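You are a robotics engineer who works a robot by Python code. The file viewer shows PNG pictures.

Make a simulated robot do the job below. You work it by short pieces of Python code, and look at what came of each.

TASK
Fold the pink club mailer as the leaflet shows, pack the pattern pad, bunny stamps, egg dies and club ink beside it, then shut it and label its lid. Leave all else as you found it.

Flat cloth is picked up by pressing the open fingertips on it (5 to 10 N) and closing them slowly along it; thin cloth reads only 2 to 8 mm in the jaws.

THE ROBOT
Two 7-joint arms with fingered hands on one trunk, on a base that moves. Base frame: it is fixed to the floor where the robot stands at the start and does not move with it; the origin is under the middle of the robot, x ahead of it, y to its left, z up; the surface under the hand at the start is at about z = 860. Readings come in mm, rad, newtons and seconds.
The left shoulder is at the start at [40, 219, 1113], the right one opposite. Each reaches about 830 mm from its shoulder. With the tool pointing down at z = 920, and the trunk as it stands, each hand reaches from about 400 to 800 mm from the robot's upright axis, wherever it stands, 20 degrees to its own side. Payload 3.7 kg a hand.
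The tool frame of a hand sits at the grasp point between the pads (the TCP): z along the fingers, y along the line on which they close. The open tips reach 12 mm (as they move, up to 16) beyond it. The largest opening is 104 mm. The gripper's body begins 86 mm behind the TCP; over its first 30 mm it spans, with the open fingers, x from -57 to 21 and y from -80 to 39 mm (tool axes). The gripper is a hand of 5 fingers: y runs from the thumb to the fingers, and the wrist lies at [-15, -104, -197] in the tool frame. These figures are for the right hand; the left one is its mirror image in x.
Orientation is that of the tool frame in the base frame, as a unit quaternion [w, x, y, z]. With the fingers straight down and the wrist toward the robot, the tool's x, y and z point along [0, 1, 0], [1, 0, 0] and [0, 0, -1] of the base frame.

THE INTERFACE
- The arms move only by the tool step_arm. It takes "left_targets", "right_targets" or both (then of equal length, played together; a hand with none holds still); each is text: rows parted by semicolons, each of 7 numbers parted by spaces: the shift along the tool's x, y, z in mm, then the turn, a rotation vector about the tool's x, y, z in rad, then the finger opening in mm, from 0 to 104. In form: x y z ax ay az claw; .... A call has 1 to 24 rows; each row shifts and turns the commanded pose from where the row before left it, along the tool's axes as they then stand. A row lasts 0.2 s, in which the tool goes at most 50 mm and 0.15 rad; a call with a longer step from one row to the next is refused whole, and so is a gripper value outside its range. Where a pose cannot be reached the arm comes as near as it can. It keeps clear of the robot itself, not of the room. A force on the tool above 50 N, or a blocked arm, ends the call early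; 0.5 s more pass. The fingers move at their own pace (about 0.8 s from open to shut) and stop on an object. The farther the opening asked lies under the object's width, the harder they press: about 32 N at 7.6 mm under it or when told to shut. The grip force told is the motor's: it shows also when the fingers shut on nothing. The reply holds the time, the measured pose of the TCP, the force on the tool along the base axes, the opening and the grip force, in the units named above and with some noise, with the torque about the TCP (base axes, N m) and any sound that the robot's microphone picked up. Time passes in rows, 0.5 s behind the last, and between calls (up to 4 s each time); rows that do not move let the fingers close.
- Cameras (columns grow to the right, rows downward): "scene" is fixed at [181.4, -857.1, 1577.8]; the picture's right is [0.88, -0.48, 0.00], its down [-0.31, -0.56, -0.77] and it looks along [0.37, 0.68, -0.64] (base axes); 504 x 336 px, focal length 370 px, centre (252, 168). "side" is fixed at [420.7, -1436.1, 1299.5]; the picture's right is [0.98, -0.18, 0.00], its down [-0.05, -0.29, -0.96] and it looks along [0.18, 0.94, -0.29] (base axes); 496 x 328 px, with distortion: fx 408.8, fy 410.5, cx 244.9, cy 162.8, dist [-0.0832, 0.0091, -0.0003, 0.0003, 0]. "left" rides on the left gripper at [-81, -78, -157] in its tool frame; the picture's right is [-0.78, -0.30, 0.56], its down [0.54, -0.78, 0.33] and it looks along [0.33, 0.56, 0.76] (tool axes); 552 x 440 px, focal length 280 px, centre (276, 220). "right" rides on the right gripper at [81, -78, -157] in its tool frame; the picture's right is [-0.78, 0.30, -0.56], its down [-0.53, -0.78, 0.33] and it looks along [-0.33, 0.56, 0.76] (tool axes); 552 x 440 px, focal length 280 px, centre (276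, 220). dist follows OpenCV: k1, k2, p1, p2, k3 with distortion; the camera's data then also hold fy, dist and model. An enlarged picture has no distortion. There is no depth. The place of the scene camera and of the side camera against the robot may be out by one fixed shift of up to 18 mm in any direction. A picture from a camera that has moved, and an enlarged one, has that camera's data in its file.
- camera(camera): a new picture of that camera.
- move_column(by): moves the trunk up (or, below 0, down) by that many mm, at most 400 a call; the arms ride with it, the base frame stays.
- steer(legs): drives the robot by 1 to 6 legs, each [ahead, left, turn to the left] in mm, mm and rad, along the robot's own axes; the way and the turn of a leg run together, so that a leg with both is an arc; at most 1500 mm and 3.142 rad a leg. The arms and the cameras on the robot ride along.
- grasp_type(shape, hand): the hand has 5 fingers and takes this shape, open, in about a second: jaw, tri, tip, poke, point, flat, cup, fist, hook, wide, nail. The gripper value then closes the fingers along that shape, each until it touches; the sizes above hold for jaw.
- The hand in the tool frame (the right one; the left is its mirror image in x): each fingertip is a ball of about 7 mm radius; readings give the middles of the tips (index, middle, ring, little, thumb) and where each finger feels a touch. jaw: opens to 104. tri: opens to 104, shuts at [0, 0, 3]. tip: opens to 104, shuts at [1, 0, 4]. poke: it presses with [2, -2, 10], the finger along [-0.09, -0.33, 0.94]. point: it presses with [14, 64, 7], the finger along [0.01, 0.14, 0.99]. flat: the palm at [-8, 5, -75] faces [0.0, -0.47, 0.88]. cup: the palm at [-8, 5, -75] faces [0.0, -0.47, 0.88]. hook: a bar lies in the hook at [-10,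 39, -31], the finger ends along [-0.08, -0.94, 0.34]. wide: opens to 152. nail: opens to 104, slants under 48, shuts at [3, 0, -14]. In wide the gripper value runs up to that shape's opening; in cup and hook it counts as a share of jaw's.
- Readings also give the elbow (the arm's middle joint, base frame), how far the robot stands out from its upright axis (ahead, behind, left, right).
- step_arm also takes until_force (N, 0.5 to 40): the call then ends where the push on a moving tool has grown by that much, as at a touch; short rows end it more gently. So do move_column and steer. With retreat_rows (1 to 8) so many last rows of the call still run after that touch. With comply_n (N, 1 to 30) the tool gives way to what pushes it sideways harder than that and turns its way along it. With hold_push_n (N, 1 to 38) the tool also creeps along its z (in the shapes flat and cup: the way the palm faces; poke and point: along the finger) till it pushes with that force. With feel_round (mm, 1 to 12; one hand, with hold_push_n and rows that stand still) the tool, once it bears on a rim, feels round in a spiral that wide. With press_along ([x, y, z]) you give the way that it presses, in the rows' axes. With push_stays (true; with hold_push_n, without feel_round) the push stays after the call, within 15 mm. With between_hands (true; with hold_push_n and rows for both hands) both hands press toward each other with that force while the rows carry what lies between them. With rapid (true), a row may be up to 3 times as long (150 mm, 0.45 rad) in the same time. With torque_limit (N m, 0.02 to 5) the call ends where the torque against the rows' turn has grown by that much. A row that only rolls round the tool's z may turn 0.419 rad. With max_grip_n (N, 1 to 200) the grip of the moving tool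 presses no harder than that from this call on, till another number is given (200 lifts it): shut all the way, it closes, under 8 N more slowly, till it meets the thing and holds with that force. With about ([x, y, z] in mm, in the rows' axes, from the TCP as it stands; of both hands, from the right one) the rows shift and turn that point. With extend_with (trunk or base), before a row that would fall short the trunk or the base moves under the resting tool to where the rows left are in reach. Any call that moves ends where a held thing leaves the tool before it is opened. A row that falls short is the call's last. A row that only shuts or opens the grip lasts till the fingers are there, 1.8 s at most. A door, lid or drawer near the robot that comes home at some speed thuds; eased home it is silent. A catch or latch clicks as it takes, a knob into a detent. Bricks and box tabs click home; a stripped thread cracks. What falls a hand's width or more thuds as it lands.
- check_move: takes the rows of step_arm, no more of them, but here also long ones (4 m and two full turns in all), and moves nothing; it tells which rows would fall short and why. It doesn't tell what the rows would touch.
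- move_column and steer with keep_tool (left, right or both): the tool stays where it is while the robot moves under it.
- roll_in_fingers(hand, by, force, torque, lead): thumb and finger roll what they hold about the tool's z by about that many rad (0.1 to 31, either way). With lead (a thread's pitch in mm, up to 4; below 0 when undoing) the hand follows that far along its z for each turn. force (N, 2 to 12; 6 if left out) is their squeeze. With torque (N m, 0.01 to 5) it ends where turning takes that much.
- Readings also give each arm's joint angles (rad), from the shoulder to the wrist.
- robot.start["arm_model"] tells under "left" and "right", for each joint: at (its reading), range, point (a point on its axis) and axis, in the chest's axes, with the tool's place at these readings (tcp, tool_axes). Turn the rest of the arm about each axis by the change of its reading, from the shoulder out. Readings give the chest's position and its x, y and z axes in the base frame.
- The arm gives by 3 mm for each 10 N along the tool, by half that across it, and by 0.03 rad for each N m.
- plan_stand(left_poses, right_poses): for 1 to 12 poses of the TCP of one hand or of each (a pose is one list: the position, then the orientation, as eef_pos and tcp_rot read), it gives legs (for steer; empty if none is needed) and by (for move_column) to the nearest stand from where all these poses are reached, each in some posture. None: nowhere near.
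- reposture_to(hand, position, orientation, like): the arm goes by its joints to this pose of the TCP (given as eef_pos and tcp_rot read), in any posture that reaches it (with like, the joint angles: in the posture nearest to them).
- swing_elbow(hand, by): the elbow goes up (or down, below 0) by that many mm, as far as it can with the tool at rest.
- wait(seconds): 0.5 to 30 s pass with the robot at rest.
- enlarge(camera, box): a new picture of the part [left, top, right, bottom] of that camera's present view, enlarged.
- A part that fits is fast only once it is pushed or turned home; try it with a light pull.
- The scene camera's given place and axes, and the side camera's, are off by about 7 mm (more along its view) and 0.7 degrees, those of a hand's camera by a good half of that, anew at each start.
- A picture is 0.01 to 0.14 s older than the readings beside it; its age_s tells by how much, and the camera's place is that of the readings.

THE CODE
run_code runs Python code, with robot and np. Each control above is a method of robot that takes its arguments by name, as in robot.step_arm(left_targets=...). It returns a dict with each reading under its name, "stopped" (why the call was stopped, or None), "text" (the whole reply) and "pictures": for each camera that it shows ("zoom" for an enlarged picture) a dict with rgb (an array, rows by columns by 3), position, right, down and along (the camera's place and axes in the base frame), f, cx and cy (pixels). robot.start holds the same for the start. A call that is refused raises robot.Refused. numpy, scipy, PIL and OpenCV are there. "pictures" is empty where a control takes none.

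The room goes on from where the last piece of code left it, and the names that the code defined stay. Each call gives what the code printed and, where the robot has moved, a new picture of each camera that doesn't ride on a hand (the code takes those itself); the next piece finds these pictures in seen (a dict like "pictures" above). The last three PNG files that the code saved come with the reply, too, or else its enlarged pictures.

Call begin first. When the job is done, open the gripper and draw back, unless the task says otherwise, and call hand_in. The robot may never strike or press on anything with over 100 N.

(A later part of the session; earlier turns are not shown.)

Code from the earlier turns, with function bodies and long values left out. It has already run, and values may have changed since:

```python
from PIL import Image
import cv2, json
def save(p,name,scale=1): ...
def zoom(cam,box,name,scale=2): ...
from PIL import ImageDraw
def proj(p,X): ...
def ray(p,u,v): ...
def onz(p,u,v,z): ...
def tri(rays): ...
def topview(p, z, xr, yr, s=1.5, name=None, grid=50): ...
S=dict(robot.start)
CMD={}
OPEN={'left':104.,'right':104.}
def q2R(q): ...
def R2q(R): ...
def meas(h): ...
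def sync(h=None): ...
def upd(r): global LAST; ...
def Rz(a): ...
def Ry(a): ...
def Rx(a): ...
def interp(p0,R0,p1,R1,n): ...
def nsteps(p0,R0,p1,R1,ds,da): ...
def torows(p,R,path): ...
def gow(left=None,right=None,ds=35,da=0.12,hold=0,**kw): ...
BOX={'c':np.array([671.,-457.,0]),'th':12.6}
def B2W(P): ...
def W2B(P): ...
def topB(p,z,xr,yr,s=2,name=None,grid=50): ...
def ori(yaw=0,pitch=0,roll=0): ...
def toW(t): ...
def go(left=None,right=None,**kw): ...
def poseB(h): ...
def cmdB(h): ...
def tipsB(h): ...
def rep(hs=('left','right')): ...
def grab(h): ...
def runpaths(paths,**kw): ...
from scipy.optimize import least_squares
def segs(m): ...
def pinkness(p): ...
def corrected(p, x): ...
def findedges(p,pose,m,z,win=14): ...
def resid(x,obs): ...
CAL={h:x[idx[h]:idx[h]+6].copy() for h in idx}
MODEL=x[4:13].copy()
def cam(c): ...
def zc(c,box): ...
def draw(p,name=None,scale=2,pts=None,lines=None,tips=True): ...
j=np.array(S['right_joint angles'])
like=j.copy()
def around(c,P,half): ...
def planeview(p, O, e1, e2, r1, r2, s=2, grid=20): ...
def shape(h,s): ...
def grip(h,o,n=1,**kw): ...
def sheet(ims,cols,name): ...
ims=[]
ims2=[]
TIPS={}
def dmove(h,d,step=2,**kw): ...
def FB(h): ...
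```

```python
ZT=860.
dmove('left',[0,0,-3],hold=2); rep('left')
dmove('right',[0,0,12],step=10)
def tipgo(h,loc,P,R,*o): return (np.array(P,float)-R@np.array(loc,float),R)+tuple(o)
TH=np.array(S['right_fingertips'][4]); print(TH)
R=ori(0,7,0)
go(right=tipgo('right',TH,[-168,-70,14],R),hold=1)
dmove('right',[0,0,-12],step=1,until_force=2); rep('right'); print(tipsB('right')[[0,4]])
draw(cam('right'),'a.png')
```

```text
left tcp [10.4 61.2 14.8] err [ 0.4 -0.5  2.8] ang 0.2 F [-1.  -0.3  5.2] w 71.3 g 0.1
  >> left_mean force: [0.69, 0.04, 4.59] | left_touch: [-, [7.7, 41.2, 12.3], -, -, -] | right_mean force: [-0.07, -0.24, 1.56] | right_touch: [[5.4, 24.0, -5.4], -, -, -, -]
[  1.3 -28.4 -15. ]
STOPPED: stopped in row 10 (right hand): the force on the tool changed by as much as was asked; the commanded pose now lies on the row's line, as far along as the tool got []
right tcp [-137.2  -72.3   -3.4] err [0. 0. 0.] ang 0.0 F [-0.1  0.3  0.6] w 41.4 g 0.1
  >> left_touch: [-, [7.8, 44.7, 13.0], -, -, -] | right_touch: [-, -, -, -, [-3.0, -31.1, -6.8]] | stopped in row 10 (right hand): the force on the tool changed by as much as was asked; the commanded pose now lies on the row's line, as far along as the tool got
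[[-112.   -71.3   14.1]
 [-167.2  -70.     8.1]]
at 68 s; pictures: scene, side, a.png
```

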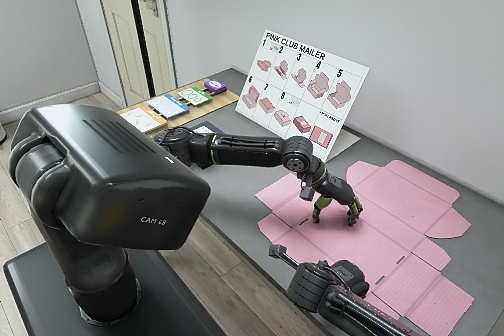

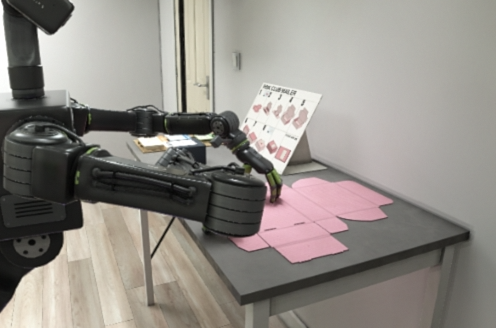

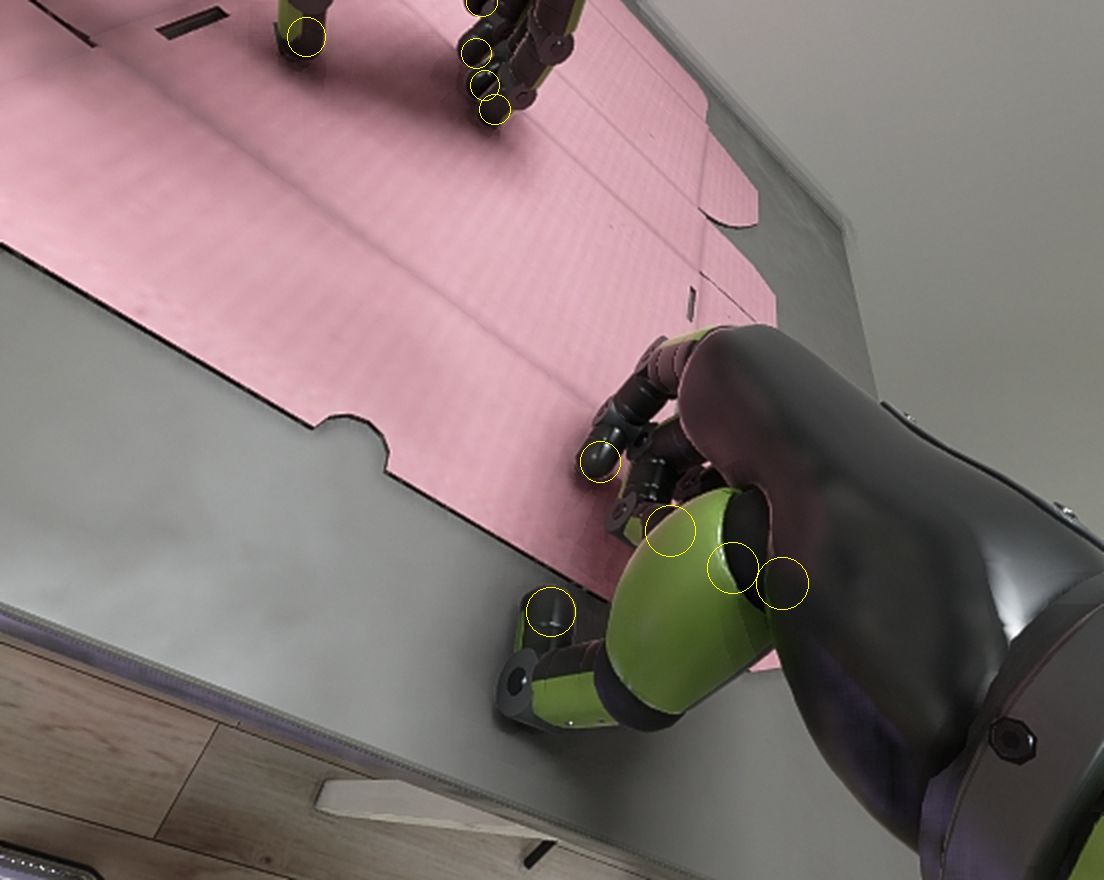

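```python
def touches(h):
    t=S.get(h+'_touch') if (h+'_touch') in LAST else None
    return t
dmove('left',[0,0,-3],hold=2); rep('left'); print(LAST.get('left_touch'))
R=ori(0,4,0)
go(right=tipgo('right',TH,[-166,-70,7.0],R),hold=2); rep('right')
for i in range(5):
    dmove('right',[3,0,0],step=1.5,hold=2); print(tipsB('right')[4],FB('right'),LAST.get('right_touch'),FB('left'))
p=cam('right'); draw(zc('right',[200,240,380,380]),'a.png',tips=False)
```

```text
left tcp [10.6 60.3 15.6] err [ 0.6 -1.4  6.6] ang 0.3 F [ 0.3 -1.8  7.1] w 70.5 g 0.0
  >> left_mean force: [0.16, -0.75, 6.46] | left_touch: [-, [8.0, 43.9, 12.0], -, -, [-3.6, -48.1, 11.4]] | right_mean force: [-0.37, 0.15, -0.14]
[None, [8.0, 43.9, 12.0], None, None, [-3.6, -48.1, 11.4]]
right tcp [-135.6  -69.8   -5.1] err [1.  1.5 0.9] ang 0.1 F [ 0.2 -0.   2.9] w 40.4 g 0.1
  >> left_mean force: [0.24, -1.54, 6.51] | left_touch: [-, [7.8, 42.6, 12.1], -, -, [-4.3, -48.9, 10.0]] | right_mean force: [-0.22, -0.51, 1.7] | right_touch: [[5.3, 24.0, -6.2], -, -, -, [-1.9, -30.5, -6.4]]
[-161.8  -69.5    8.2] [0.1 0.1 2.2] [[4.5, 24.2, -5.5], None, None, None, [-1.6, -29.2, -8.2]] [-0.5 -1.4  8.4]
[-159.8  -69.3    9.2] [-0.5 -0.8  2.2] [[5.0, 24.5, -5.4], None, None, None, None] [ 1.9 -1.   6.1]
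STOPPED: stopped in row 2 (left hand): the held thing left the tool; the commanded pose is now the measured one []
[-159.5  -68.9    9.6] [-0.4 -1.   1.5] [[5.2, 24.5, -6.3], None, None, None, None] [ 0.1 -0.4 -0.5]
[-155.3  -68.6    8.3] [-0.8  0.3  1. ] [[5.5, 23.4, -6.2], None, None, None, [-1.9, -21.7, -7.0]] [-0.5  0.8  0. ]
[-156.   -68.8    7.1] [-0.2 -0.8 -0.5] None [-0.  -0.5 -0.3]
at 76 s; pictures: scene, side, a.png
```

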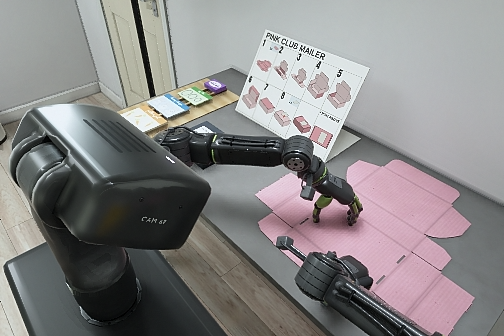

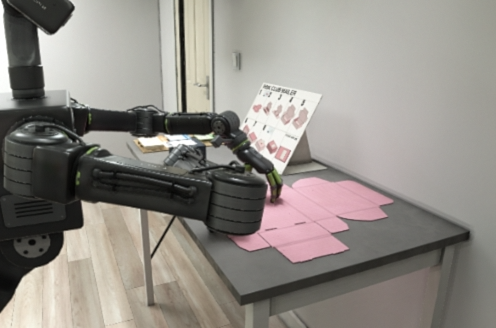

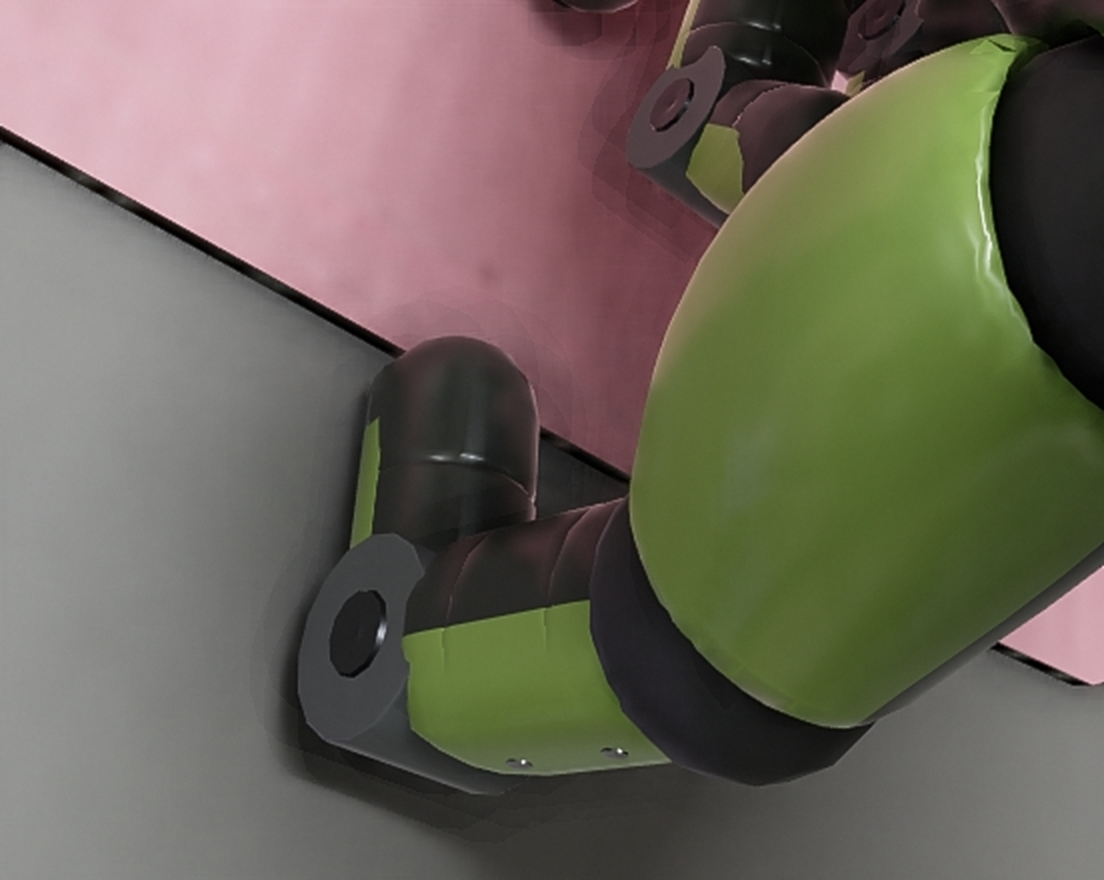

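```python
def runpaths(paths,**kw):
    n=len(next(iter(paths.values()))); r=None
    for i in range(0,n,24):
        args={h+'_targets':torows(*CMD[h],pp[i:i+24]) for h,pp in paths.items()}
        r=upd(robot.step_arm(**args,**kw))
        for h,pp in paths.items():
            e=pp[i:i+24][-1]; CMD[h]=(e[0].copy(),e[1].copy()); OPEN[h]=e[2]
        short='out of reach' in r['text'] or 'short by' in r['text']
        if r['stopped'] or short:
            if not('as much as was asked' in str(r['stopped'])): print('STOPPED:',r['stopped'],[l for l in r['text'].split('\n') if 'reach' in l or 'short' in l])
            for h in ('left','right'):
                if h in paths or (h+' hand') in str(r['stopped']): sync(h)
            r['bad']=True
            return r
        if 'hold_push_n' in kw or 'comply_n' in kw:
            for h in paths: sync(h)
    r['bad']=False
    return r
sync()
dmove('left',[0,0,12],step=12)
go(left=([10,65,26],ori(-45,-10,0),70),hold=1)
dmove('left',[0,0,-12],step=1.2,until_force=3); dmove('left',[0,0,-5],hold=2); rep('left')
R=ori(0,6,0)
go(right=tipgo('right',TH,[-165,-70,9.0],R),hold=1)
go(right=tipgo('right',TH,[-164,-70,6.0],R),hold=2); rep('right')
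for i in range(6):
    dmove('right',[2.5,0,0],step=1.25,hold=2); print(poseB('right')[0],tipsB('right')[4],FB('right'),LAST.get('right_touch'),FB('left'))
draw(zc('right',[200,240,380,380]),'a.png',tips=False)
```

```text
left tcp [10.3 65.9 20.6] err [-1.7  0.2  4. ] ang 0.4 F [-0.5  1.4  6.7] w 69.4 g 0.1
  >> left_mean force: [-0.59, 0.66, 6.53] | left_touch: [[-10.0, 44.3, 10.8], [9.2, 41.0, 11.3], -, -, -] | right_mean force: [-0.24, -0.23, 1.58] | right_touch: [[5.8, 24.3, -6.2], -, -, -, -]
right tcp [-135.1  -70.2   -3.8] err [-0.9  1.1  2.1] ang 0.2 F [0.7 1.3 1.3] w 40.9 g 0.0
  >> left_mean force: [-0.91, 1.02, 6.88] | left_touch: [[-9.8, 46.6, 10.8], [9.4, 41.8, 11.6], -, -, -] | right_mean force: [-0.03, -0.01, 1.2] | right_touch: [-, -, -, -, [-2.7, -29.7, -7.2]]
[-133.3  -70.5   -3.2] [-161.9  -68.5    8.5] [-0.1 -0.2  2.2] [None, None, None, None, [-1.9, -30.5, -8.3]] [0.5 0.1 8. ]
[-130.5  -72.4   -3.5] [-159.1  -70.5    8.3] [-1.7 -0.3  3.6] [None, None, None, None, [-1.7, -30.7, -7.3]] [ 0.8 -1.1  6.6]
[-128.3  -71.1   -4.4] [-157.2  -68.     7.5] [-1.4  0.3  2.9] [None, None, None, None, [-1.4, -31.2, -7.2]] [ 1.3 -1.2  5.9]
[-123.7  -71.3   -4.5] [-152.6  -68.2    7.4] [-2.   0.6  2.8] [None, None, None, None, [-1.3, -30.9, -8.1]] [ 1.4 -0.9  6.5]
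[-122.1  -72.8   -4.4] [-151.   -69.6    7.4] [-1.1  0.5  1.9] [None, None, None, None, [-0.9, -31.3, -7.8]] [ 1.5 -1.7  6.4]
[-120.7  -71.7   -4.4] [-149.6  -68.6    7.4] [-2.8 -0.5  3.2] [None, None, None, None, [-0.5, -27.8, -6.9]] [ 0.6 -0.1  5.7]
at 88 s; pictures: scene, side, a.png
```

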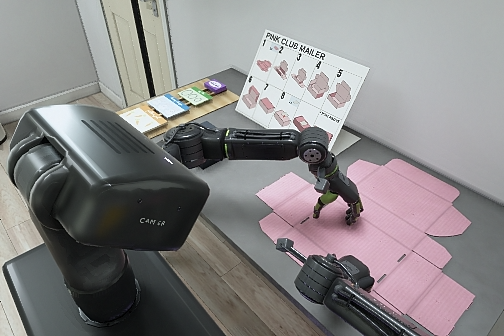

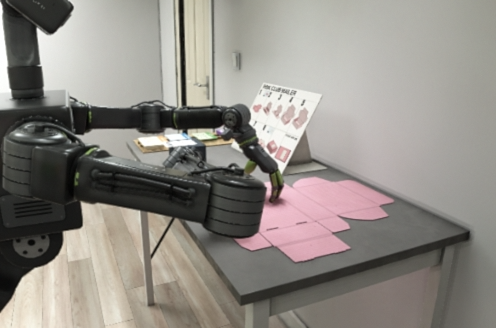

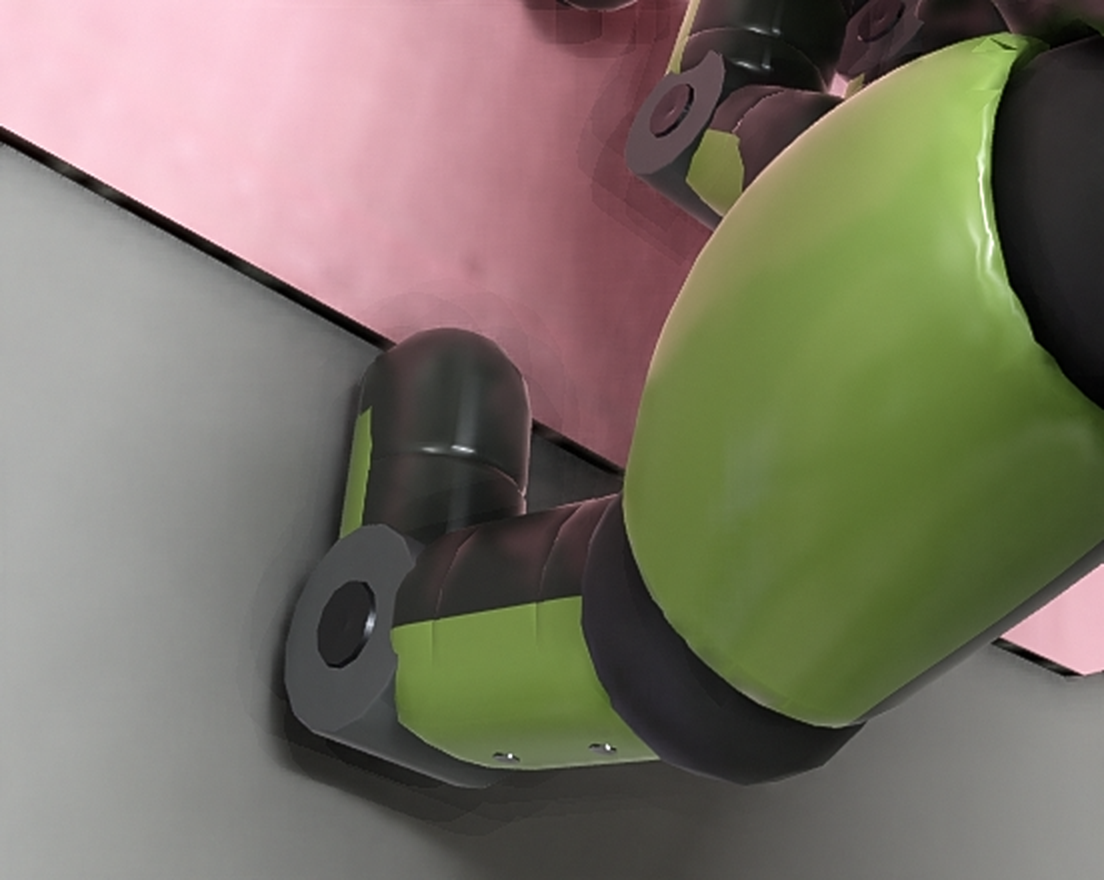

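```python
dmove('left',[0,0,-4],hold=1)
ims=[]
for i in range(4):
    dmove('right',[1.5,0,4],step=1.5,hold=2); print(poseB('right')[0],tipsB('right')[4],FB('right'),LAST.get('right_touch'),FB('left'))
    ims.append(draw(zc('right',[150,200,380,380]),tips=False,scale=1.2))
sheet(ims,2,'a.png')
```

```text
[-118.4  -72.    -0.8] [-148.1  -68.1   10.4] [-3.4 -1.8 -0.5] [None, None, None, None, [0.7, -23.1, -6.0]] [-1.4  1.1 13.8]
[-118.8  -71.1    4.9] [-148.2  -69.6   17.4] [-0.5  0.5 -0.7] None [-2.9  1.8 13.7]
[-115.8  -71.7    8.9] [-145.2  -70.2   21.4] [-0.1  0.   0.5] None [-2.   0.4 14. ]
[-115.4  -70.6   11.6] [-144.9  -69.    24.1] [ 0.2 -0.6 -0.5] None [-1.2  1.  12.7]
at 95 s; pictures: scene, side, a.png
```

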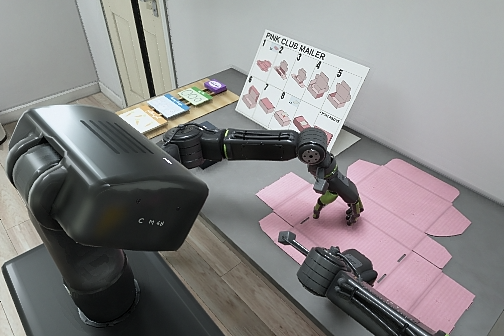

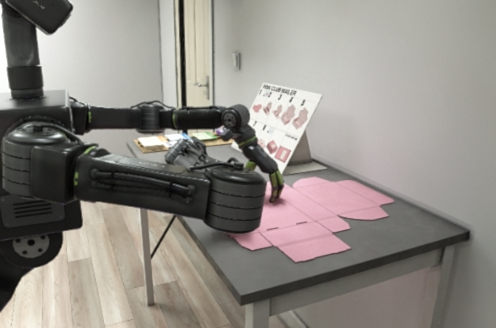

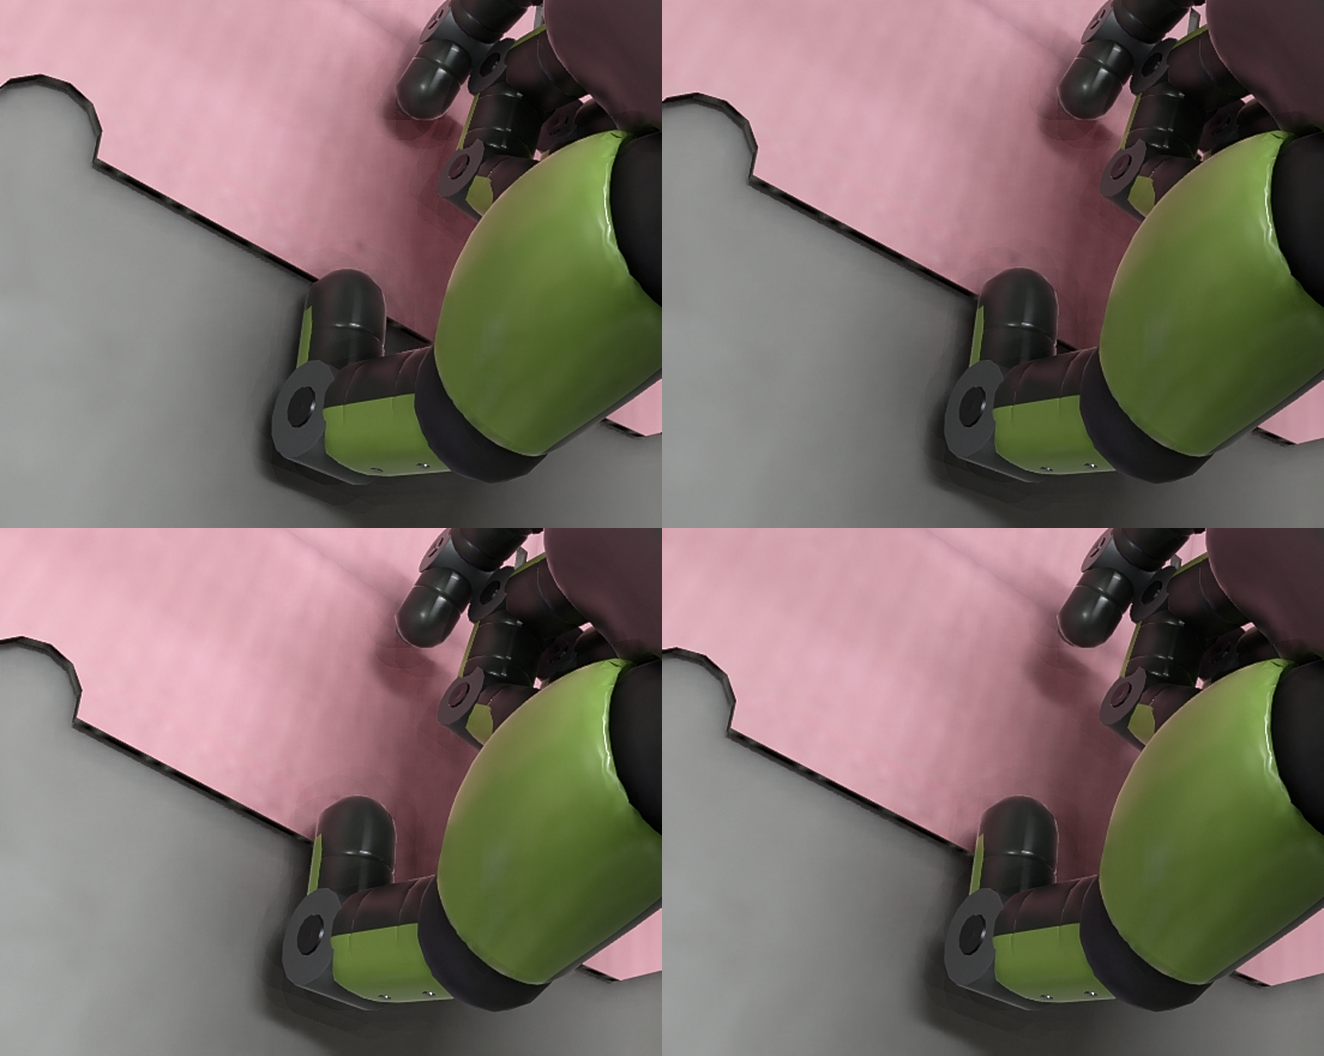

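```python
dmove('right',[-10,0,25],step=15)
ims=[]
for o in (48,54,60,68,76,86):
    grip('right',o,2); print(o,S['right_fingertips'][0],S['right_fingertips'][4],S['right_gripper_width'])
    ims.append(draw(zc('right',[180,220,360,400]),tips=False,scale=0.9))
sheet(ims,3,'a.png')
```

```text
48 [1.0, 31.2, -13.9] [1.2, -31.8, -13.5] 48.5
54 [-0.5, 34.2, -9.5] [0.0, -35.9, -10.1] 53.9
60 [-0.5, 37.3, -4.6] [0.0, -38.1, -5.9] 59.7
68 [-0.5, 41.4, 0.6] [-1.1, -41.7, -0.3] 67.2
76 [0.1, 45.3, 4.5] [0.6, -46.2, 3.2] 75.0
86 [0.3, 49.8, 4.5] [-0.4, -50.5, 3.2] 86.3
at 101 s; pictures: scene, side, a.png
```

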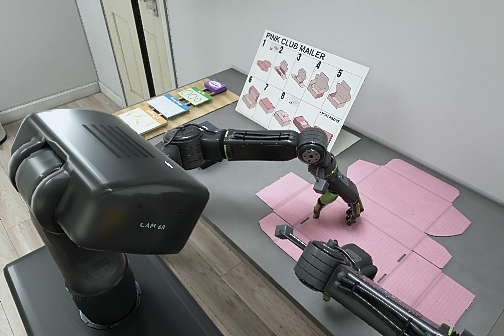

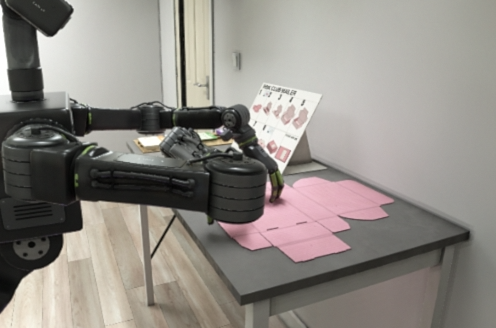

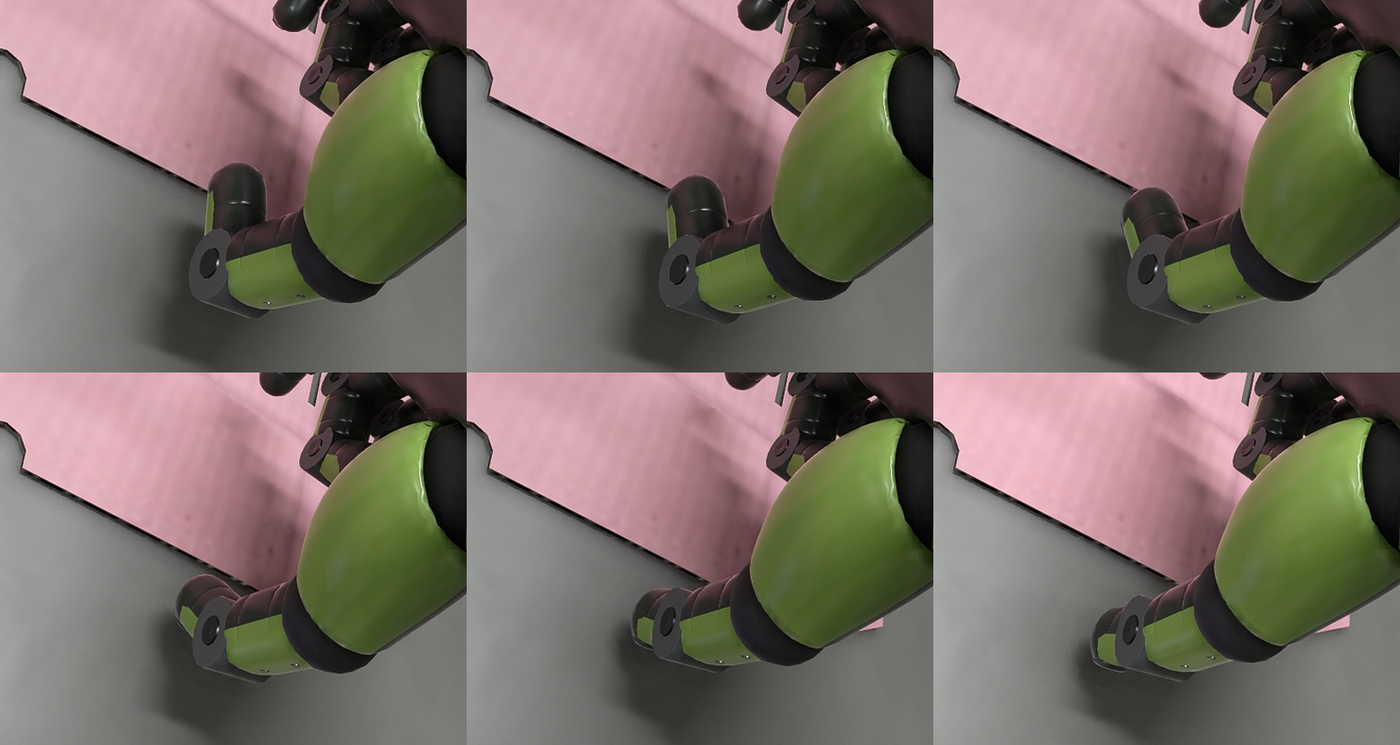

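```python
def fitpose(ps,use=None,win=(16,7,5)):
    pose=np.r_[BOX['c'][:2],BOX['th']]; sg=segs(MODEL); z=ZT+3.3
    for w in win:
        obs=[]
        for p in ps: obs+=[(k,onz(p,uv[0],uv[1],z)) for k,t,uv in findedges(p,pose,MODEL,z,w) if use is None or k%10 in use]
        def f(q):
            o=[]
            for k,Pw in obs:
                P=((Pw-np.r_[q[:2],z])@Rz(q[2]))[:2]; a,b,n=map(np.array,sg[k]); d=(b-a)/np.linalg.norm(b-a); o.append((P-a)@np.array([-d[1],d[0]]))
            return np.array(o)
        s=least_squares(f,pose,loss='soft_l1'); pose=s.x
    print('pose',np.round(pose,2).tolist(),'n',len(obs),'rms %.2f'%np.sqrt(np.mean(s.fun**2)))
    BOX['c']=np.r_[pose[:2],0]; BOX['th']=pose[2]; return pose
def scene(): return zc('scene',[225,130,504,336])
dmove('left',[0,0,20],step=10)
grip('right',56,2)
fitpose([scene()])
go(left=([15,10,30],ori(-45,-10,0),70),hold=1)
dmove('left',[0,0,-16],step=1.2,until_force=3); dmove('left',[0,0,-9],hold=2); rep('left')
TH=np.array(S['right_fingertips'][4]); print(TH)
R=ori(0,5,0)
go(right=tipgo('right',TH,[-165,-25,16],R),hold=1)
dmove('right',[0,0,-12],step=1,until_force=2); dmove('right',[0,0,-1.5],hold=2); rep('right'); print(tipsB('right')[[0,4]])
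for i in range(6):
    dmove('right',[2.5,0,0],step=1.25,hold=2); print(poseB('right')[0],tipsB('right')[4],FB('right'),LAST.get('right_touch'),FB('left'))
draw(zc('right',[150,200,380,380]),'a.png',tips=False)
```

```text
pose [673.59, -441.72, 13.84] n 93 rms 0.21
left tcp [15.2  9.8 21.8] err [-0.9 -0.3  8.8] ang 1.2 F [-1.   1.2 12.3] w 69.2 g 0.1
  >> left_mean force: [-0.98, 1.07, 12.79] | left_touch: [[-10.0, 43.7, 11.1], [7.8, 41.2, 11.4], -, -, -] | right_mean force: [-0.26, -0.02, 0.0]
[ -0.4 -35.9  -8.1]
right tcp [-130.3  -23.8    3.3] err [-0.6 -0.2  1.1] ang 0.2 F [ 0.7 -0.2  4.8] w 55.4 g 0.1
  >> left_mean force: [-0.14, 0.18, 0.24] | right_mean force: [0.27, -0.34, 3.33] | right_touch: [-, -, -, -, [-4.3, -32.6, 0.1]]
[[ -96.3  -24.1   14.5]
 [-166.   -23.7    8.9]]
[-128.5  -24.5    3.5] [-166.3  -24.1    9.6] [-0.9 -1.7  5.5] [None, None, None, None, [-4.1, -33.6, 0.9]] [ 0.   0.1 -0.3]
[-126.3  -22.8    3.6] [-163.5  -21.7    9.2] [-1.6 -0.8  4. ] [None, None, None, None, [-3.0, -33.6, -0.1]] [0.4 0.3 0. ]
[-122.7  -22.2    3.6] [-159.2  -21.6    9. ] [-0.2  0.1  5.2] [None, None, None, None, [-3.1, -32.8, 0.2]] [-0.4 -0.  -0.2]
[-120.3  -22.9    3.1] [-156.8  -22.3    8.5] [-1.7  1.4  6.4] [None, None, None, None, [-4.6, -33.8, -1.0]] [1.  1.  1.1]
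[-118.   -22.2    3.3] [-155.   -23.3    8.9] [-1.1  0.4  4. ] [None, None, None, None, [-3.7, -32.8, 0.0]] [-0.8 -0.3 -0.6]
[-116.8  -23.4    2.9] [-153.7  -24.5    8.5] [-1.7  0.3  5.3] [None, None, None, None, [-4.4, -33.1, 0.2]] [ 0.  -0.4  0. ]
at 121 s; pictures: scene, side, a.png
```

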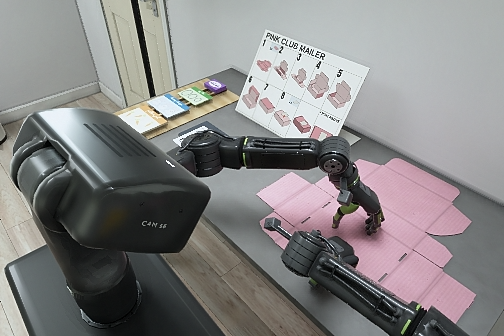

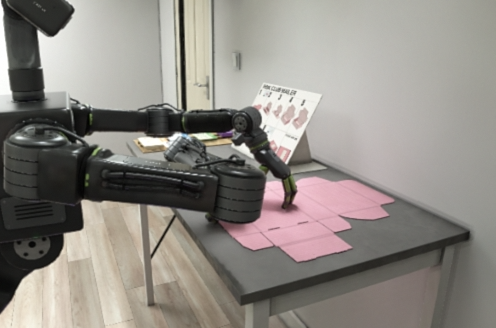

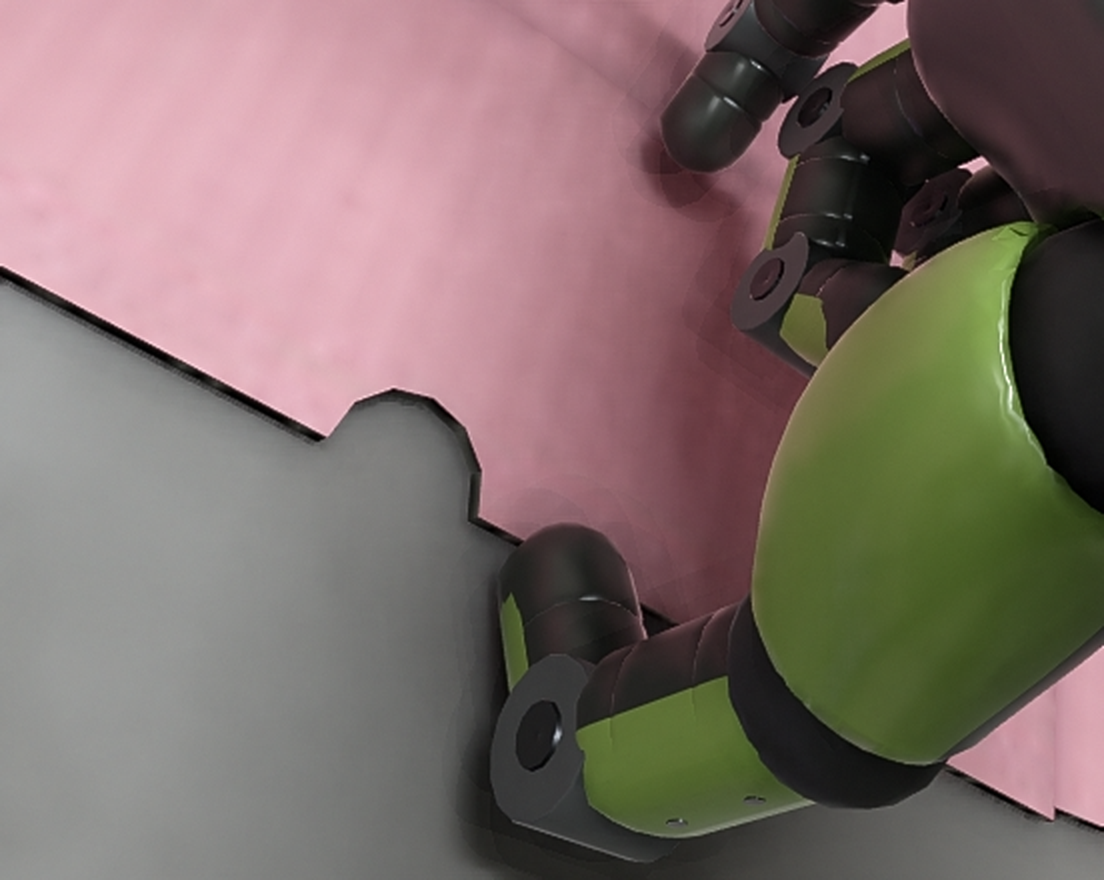

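```python
def press(h,n,rows=5,stays=True,**kw):
    sync(h)
    p,R=CMD[h]; d=R.T@np.array([0,0,-1.])
    r=runpaths({h:[(p,R,OPEN[h])]*rows},hold_push_n=n,push_stays=stays,press_along=[float(a) for a in d],**kw); return r
press('left',14); rep('left')
for i in range(5):
    dmove('right',[2,0,0],step=1,hold=2); print(poseB('right')[0],tipsB('right')[4],FB('right'),LAST.get('right_touch'),FB('left'))
draw(zc('right',[150,200,380,380]),'a.png',tips=False)
```

```text
left tcp [16.2  7.5 19.8] err [0. 0. 0.] ang 0.0 F [-1.8  1.7 13.9] w 70.1 g 0.0
  >> left_mean force: [-0.7, 0.97, 10.69] | left_still pressing with: 14 | left_touch: [[-10.0, 42.9, 12.5], [8.2, 42.4, 11.7], -, -, -] | right_mean force: [-0.73, 0.25, 4.35] | right_touch: [-, -, -, -, [-4.7, -33.2, 0.2]]
[-114.8  -22.2    2.4] [-151.8  -23.3    7.9] [-2.6 -0.5  3.4] [None, None, None, None, [-3.5, -32.7, -1.5]] [-1.1  2.7 14. ]
[-115.3  -23.8    3.5] [-153.4  -25.6   10.2] [-5.3 -1.3  4.8] [None, None, None, None, [-0.5, -33.8, -1.5]] [-1.1  1.6 14.2]
[-114.3  -24.3    3.9] [-151.7  -24.    10.2] [-6.8 -0.6  5.2] [None, None, None, None, [-1.3, -34.5, -2.3]] [ 1.1 -1.  13.5]
[-111.7  -23.     3.8] [-148.9  -23.     9.1] [-8.1 -0.9  5.1] [None, None, None, None, [-2.0, -34.1, -1.2]] [ 1.2  1.  13.1]
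[-109.6  -23.6    5.1] [-146.8  -23.6   10.4] [-8.6  0.1  5.7] [None, None, None, None, [-0.8, -34.0, -0.5]] [ 1.8  1.3 13. ]
at 129 s; pictures: scene, side, a.png
```

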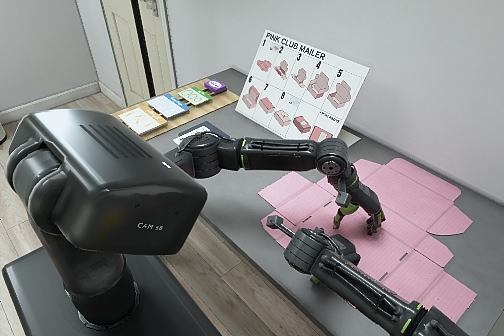

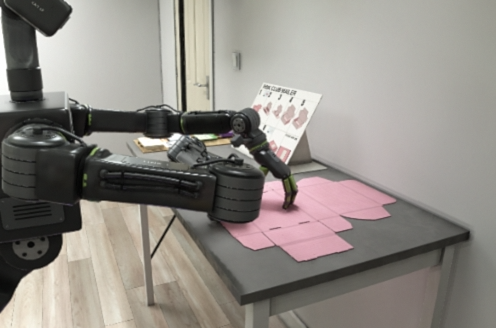

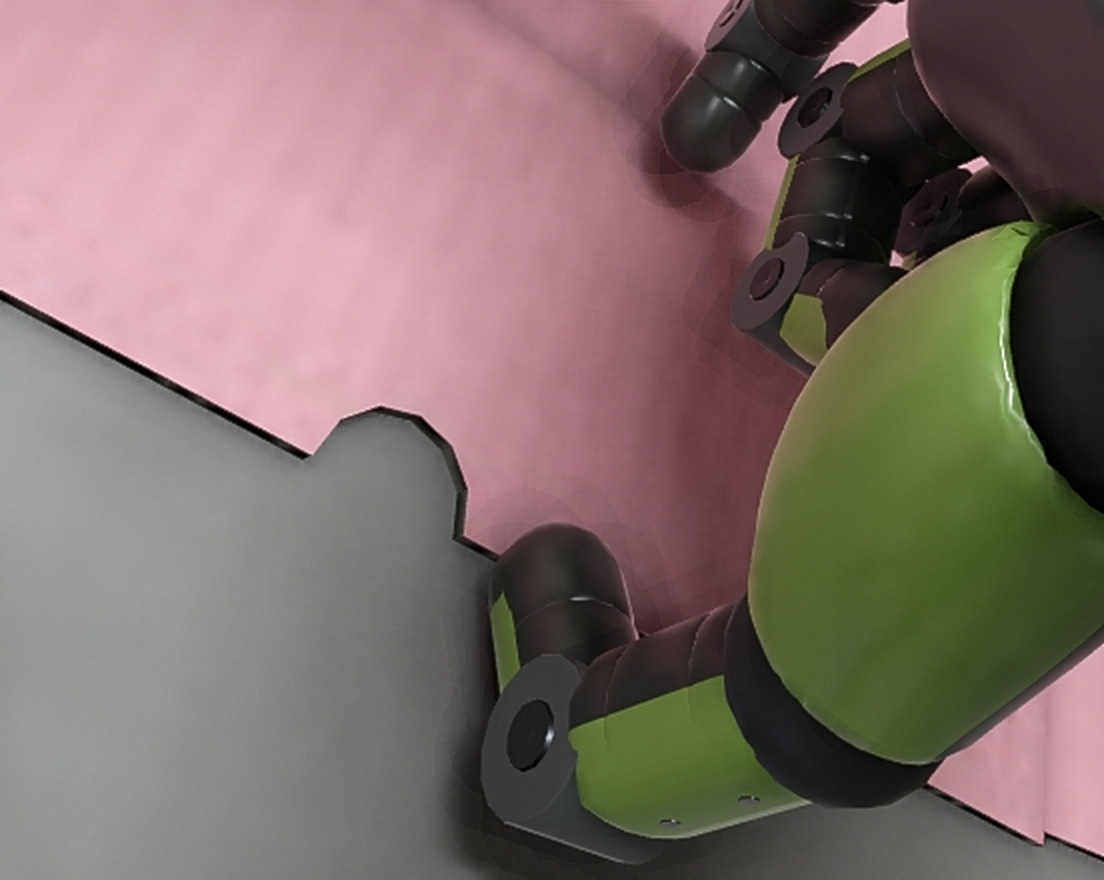

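```python
def runpaths(paths,**kw):
    n=len(next(iter(paths.values()))); r=None
    for i in range(0,n,24):
        args={h+'_targets':torows(*CMD[h],pp[i:i+24]) for h,pp in paths.items()}
        r=upd(robot.step_arm(**args,**kw))
        for h,pp in paths.items():
            e=pp[i:i+24][-1]; CMD[h]=(e[0].copy(),e[1].copy()); OPEN[h]=e[2]
        short='out of reach' in r['text'] or 'short by' in r['text']
        if r['stopped'] or short:
            if not('as much as was asked' in str(r['stopped'])): print('STOPPED:',r['stopped'],[l for l in r['text'].split('\n') if 'reach' in l or 'short' in l])
            sync()
            r['bad']=True
            return r
        if 'hold_push_n' in kw or 'comply_n' in kw:
            for h in paths: sync(h)
    r['bad']=False
    return r
dmove('right',[-8,0,0],step=4); dmove('right',[0,0,60],step=20); dmove('left',[0,0,60],step=15); sync()
go(left=([-30,150,130],ori(-30,0,0),70),right=([-30,-150,130],ori(30,0,0),70)); shape('right','jaw'); grip('right',70)
upd(robot.steer(legs=[[-80,0,0]])); sync(); rep()
ps=scene(); pl=cam('left'); pr=cam('right')
fitpose([pl,pr]); 
topB(pl,0,(-330,100),(-350,350),1.6,'a.png'); topB(pr,0,(-330,100),(-350,350),1.6,'b.png'); topB(cam('scene'),0,(-330,420),(-400,400),1.4,'c.png')
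```

```text
left tcp [-109.6  156.2  130.1] err [0. 0. 0.] ang 0.0 F [ 0.   0.1 -0.7] w 70.2 g 0.0
right tcp [-111.9 -147.1  130.9] err [0. 0. 0.] ang 0.0 F [ 0.2  0.  -0.5] w 69.2 g 0.1
pose [680.11, -441.42, 13.68] n 93 rms 0.33
at 139 s; pictures: scene, side, a.png, b.png, c.png
```

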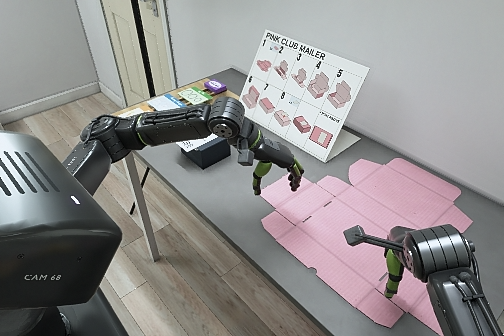

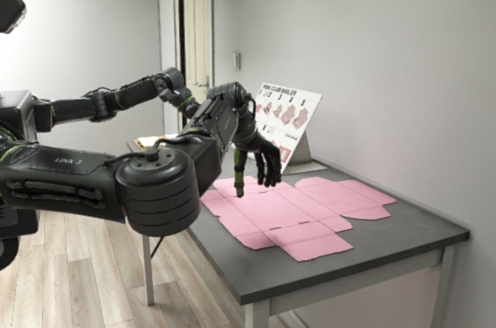

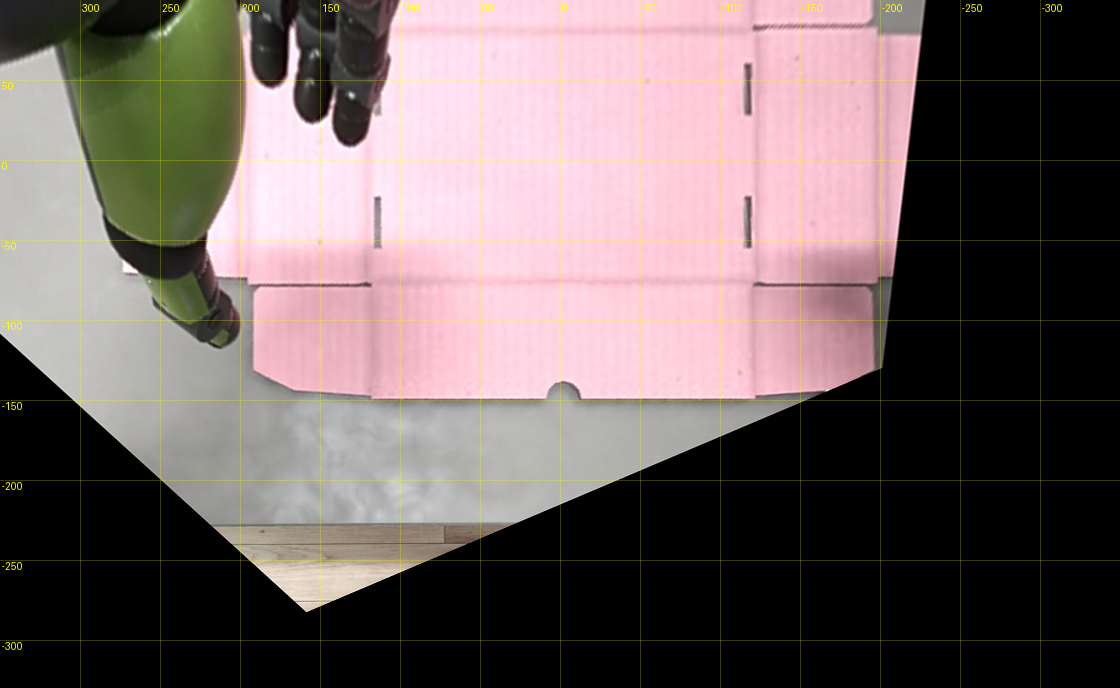

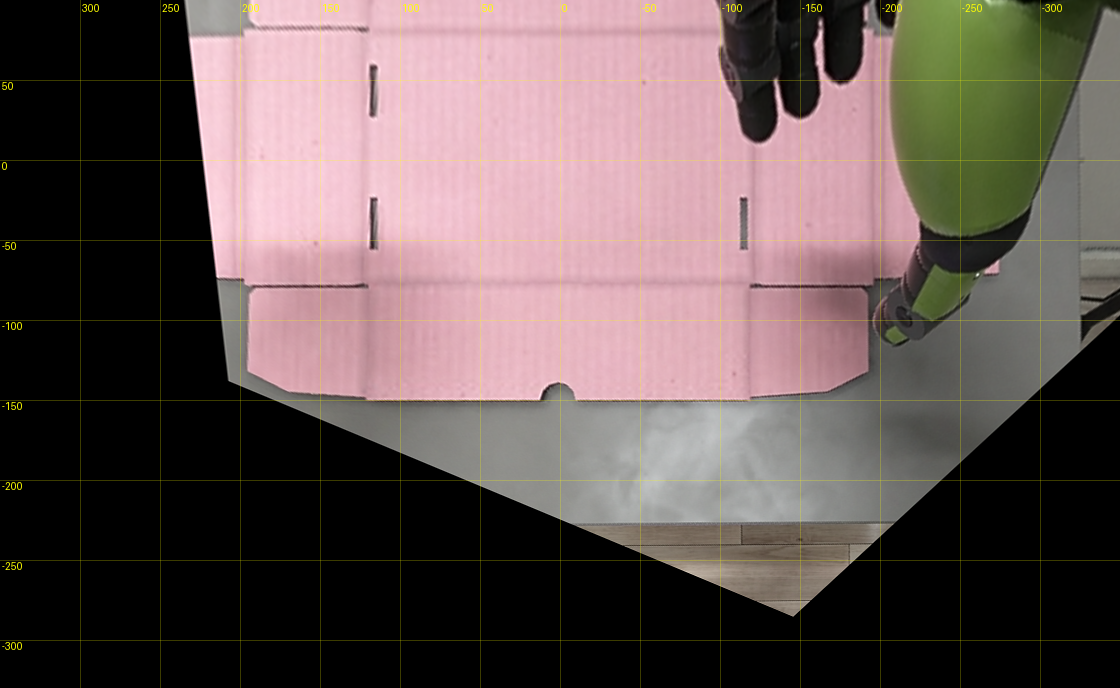

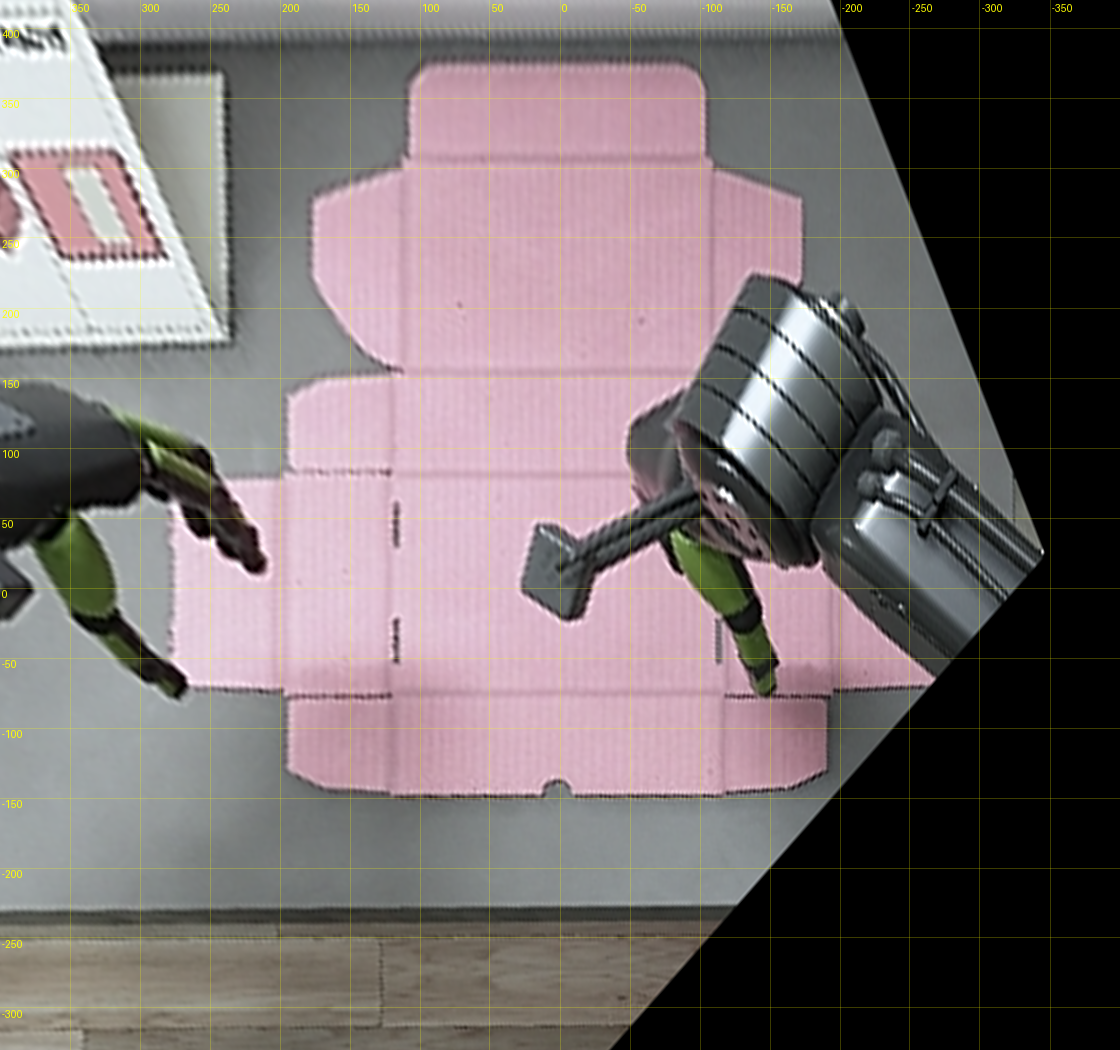

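```python
EDGE=B2W([-227,0,0]); THT=13.4
def edge_x(y=0):
    n=Rz(THT)[:,0]; a=B2W([0,y,0]); d=Rz(BOX['th'])[:,0]; return float((EDGE-a)@n/(d@n))
go(left=([5,110,60],ori(-40,-10,0),70),right=([5,-110,60],ori(40,-10,0),70))
go(left=([5,110,27],ori(-40,-10,0),70),right=([5,-110,27],ori(40,-10,0),70),hold=1)
def both(dl,dr,step=10,**kw):
    pl,Rl=cmdB('left');pr,Rr=cmdB('right'); return go(left=(pl+np.array(dl,float),Rl),right=(pr+np.array(dr,float),Rr),ds=step,**kw)
both([0,0,-9],[0,0,-9],step=2,hold=2); rep()
both([-60,0,0],[-60,0,0],step=8,hold=1); rep()
```

```text
left tcp [  4.5 108.7  22.1] err [-0.5 -1.3  4.1] ang 0.7 F [0.  0.1 5.1] w 69.5 g 0.1
right tcp [   5.1 -108.8   22.7] err [0.1 1.2 4.7] ang 0.7 F [-1.3 -0.5  7. ] w 70.3 g 0.2
  >> left_mean force: [0.03, 0.54, 5.8] | left_touch: [[-10.4, 44.2, 10.8], [6.5, 42.0, 12.1], -, -, -] | right_mean force: [-0.72, -0.1, 5.69] | right_touch: [[10.0, 44.1, 12.9], -, -, -, -]
left tcp [-55.8 107.   22.5] err [-0.8 -3.   4.5] ang 0.8 F [1.9 0.3 5.2] w 71.4 g 0.1
right tcp [ -54.5 -111.6   21.8] err [ 0.5 -1.6  3.8] ang 0.8 F [ 0.1 -0.4  5.7] w 69.2 g 0.0
  >> left_touch: [[-9.4, 45.8, 12.0], -, -, -, -] | right_touch: [[9.2, 43.6, 11.2], [-7.7, 42.0, 12.1], -, -, -]
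at 146 s; pictures: scene, side
```

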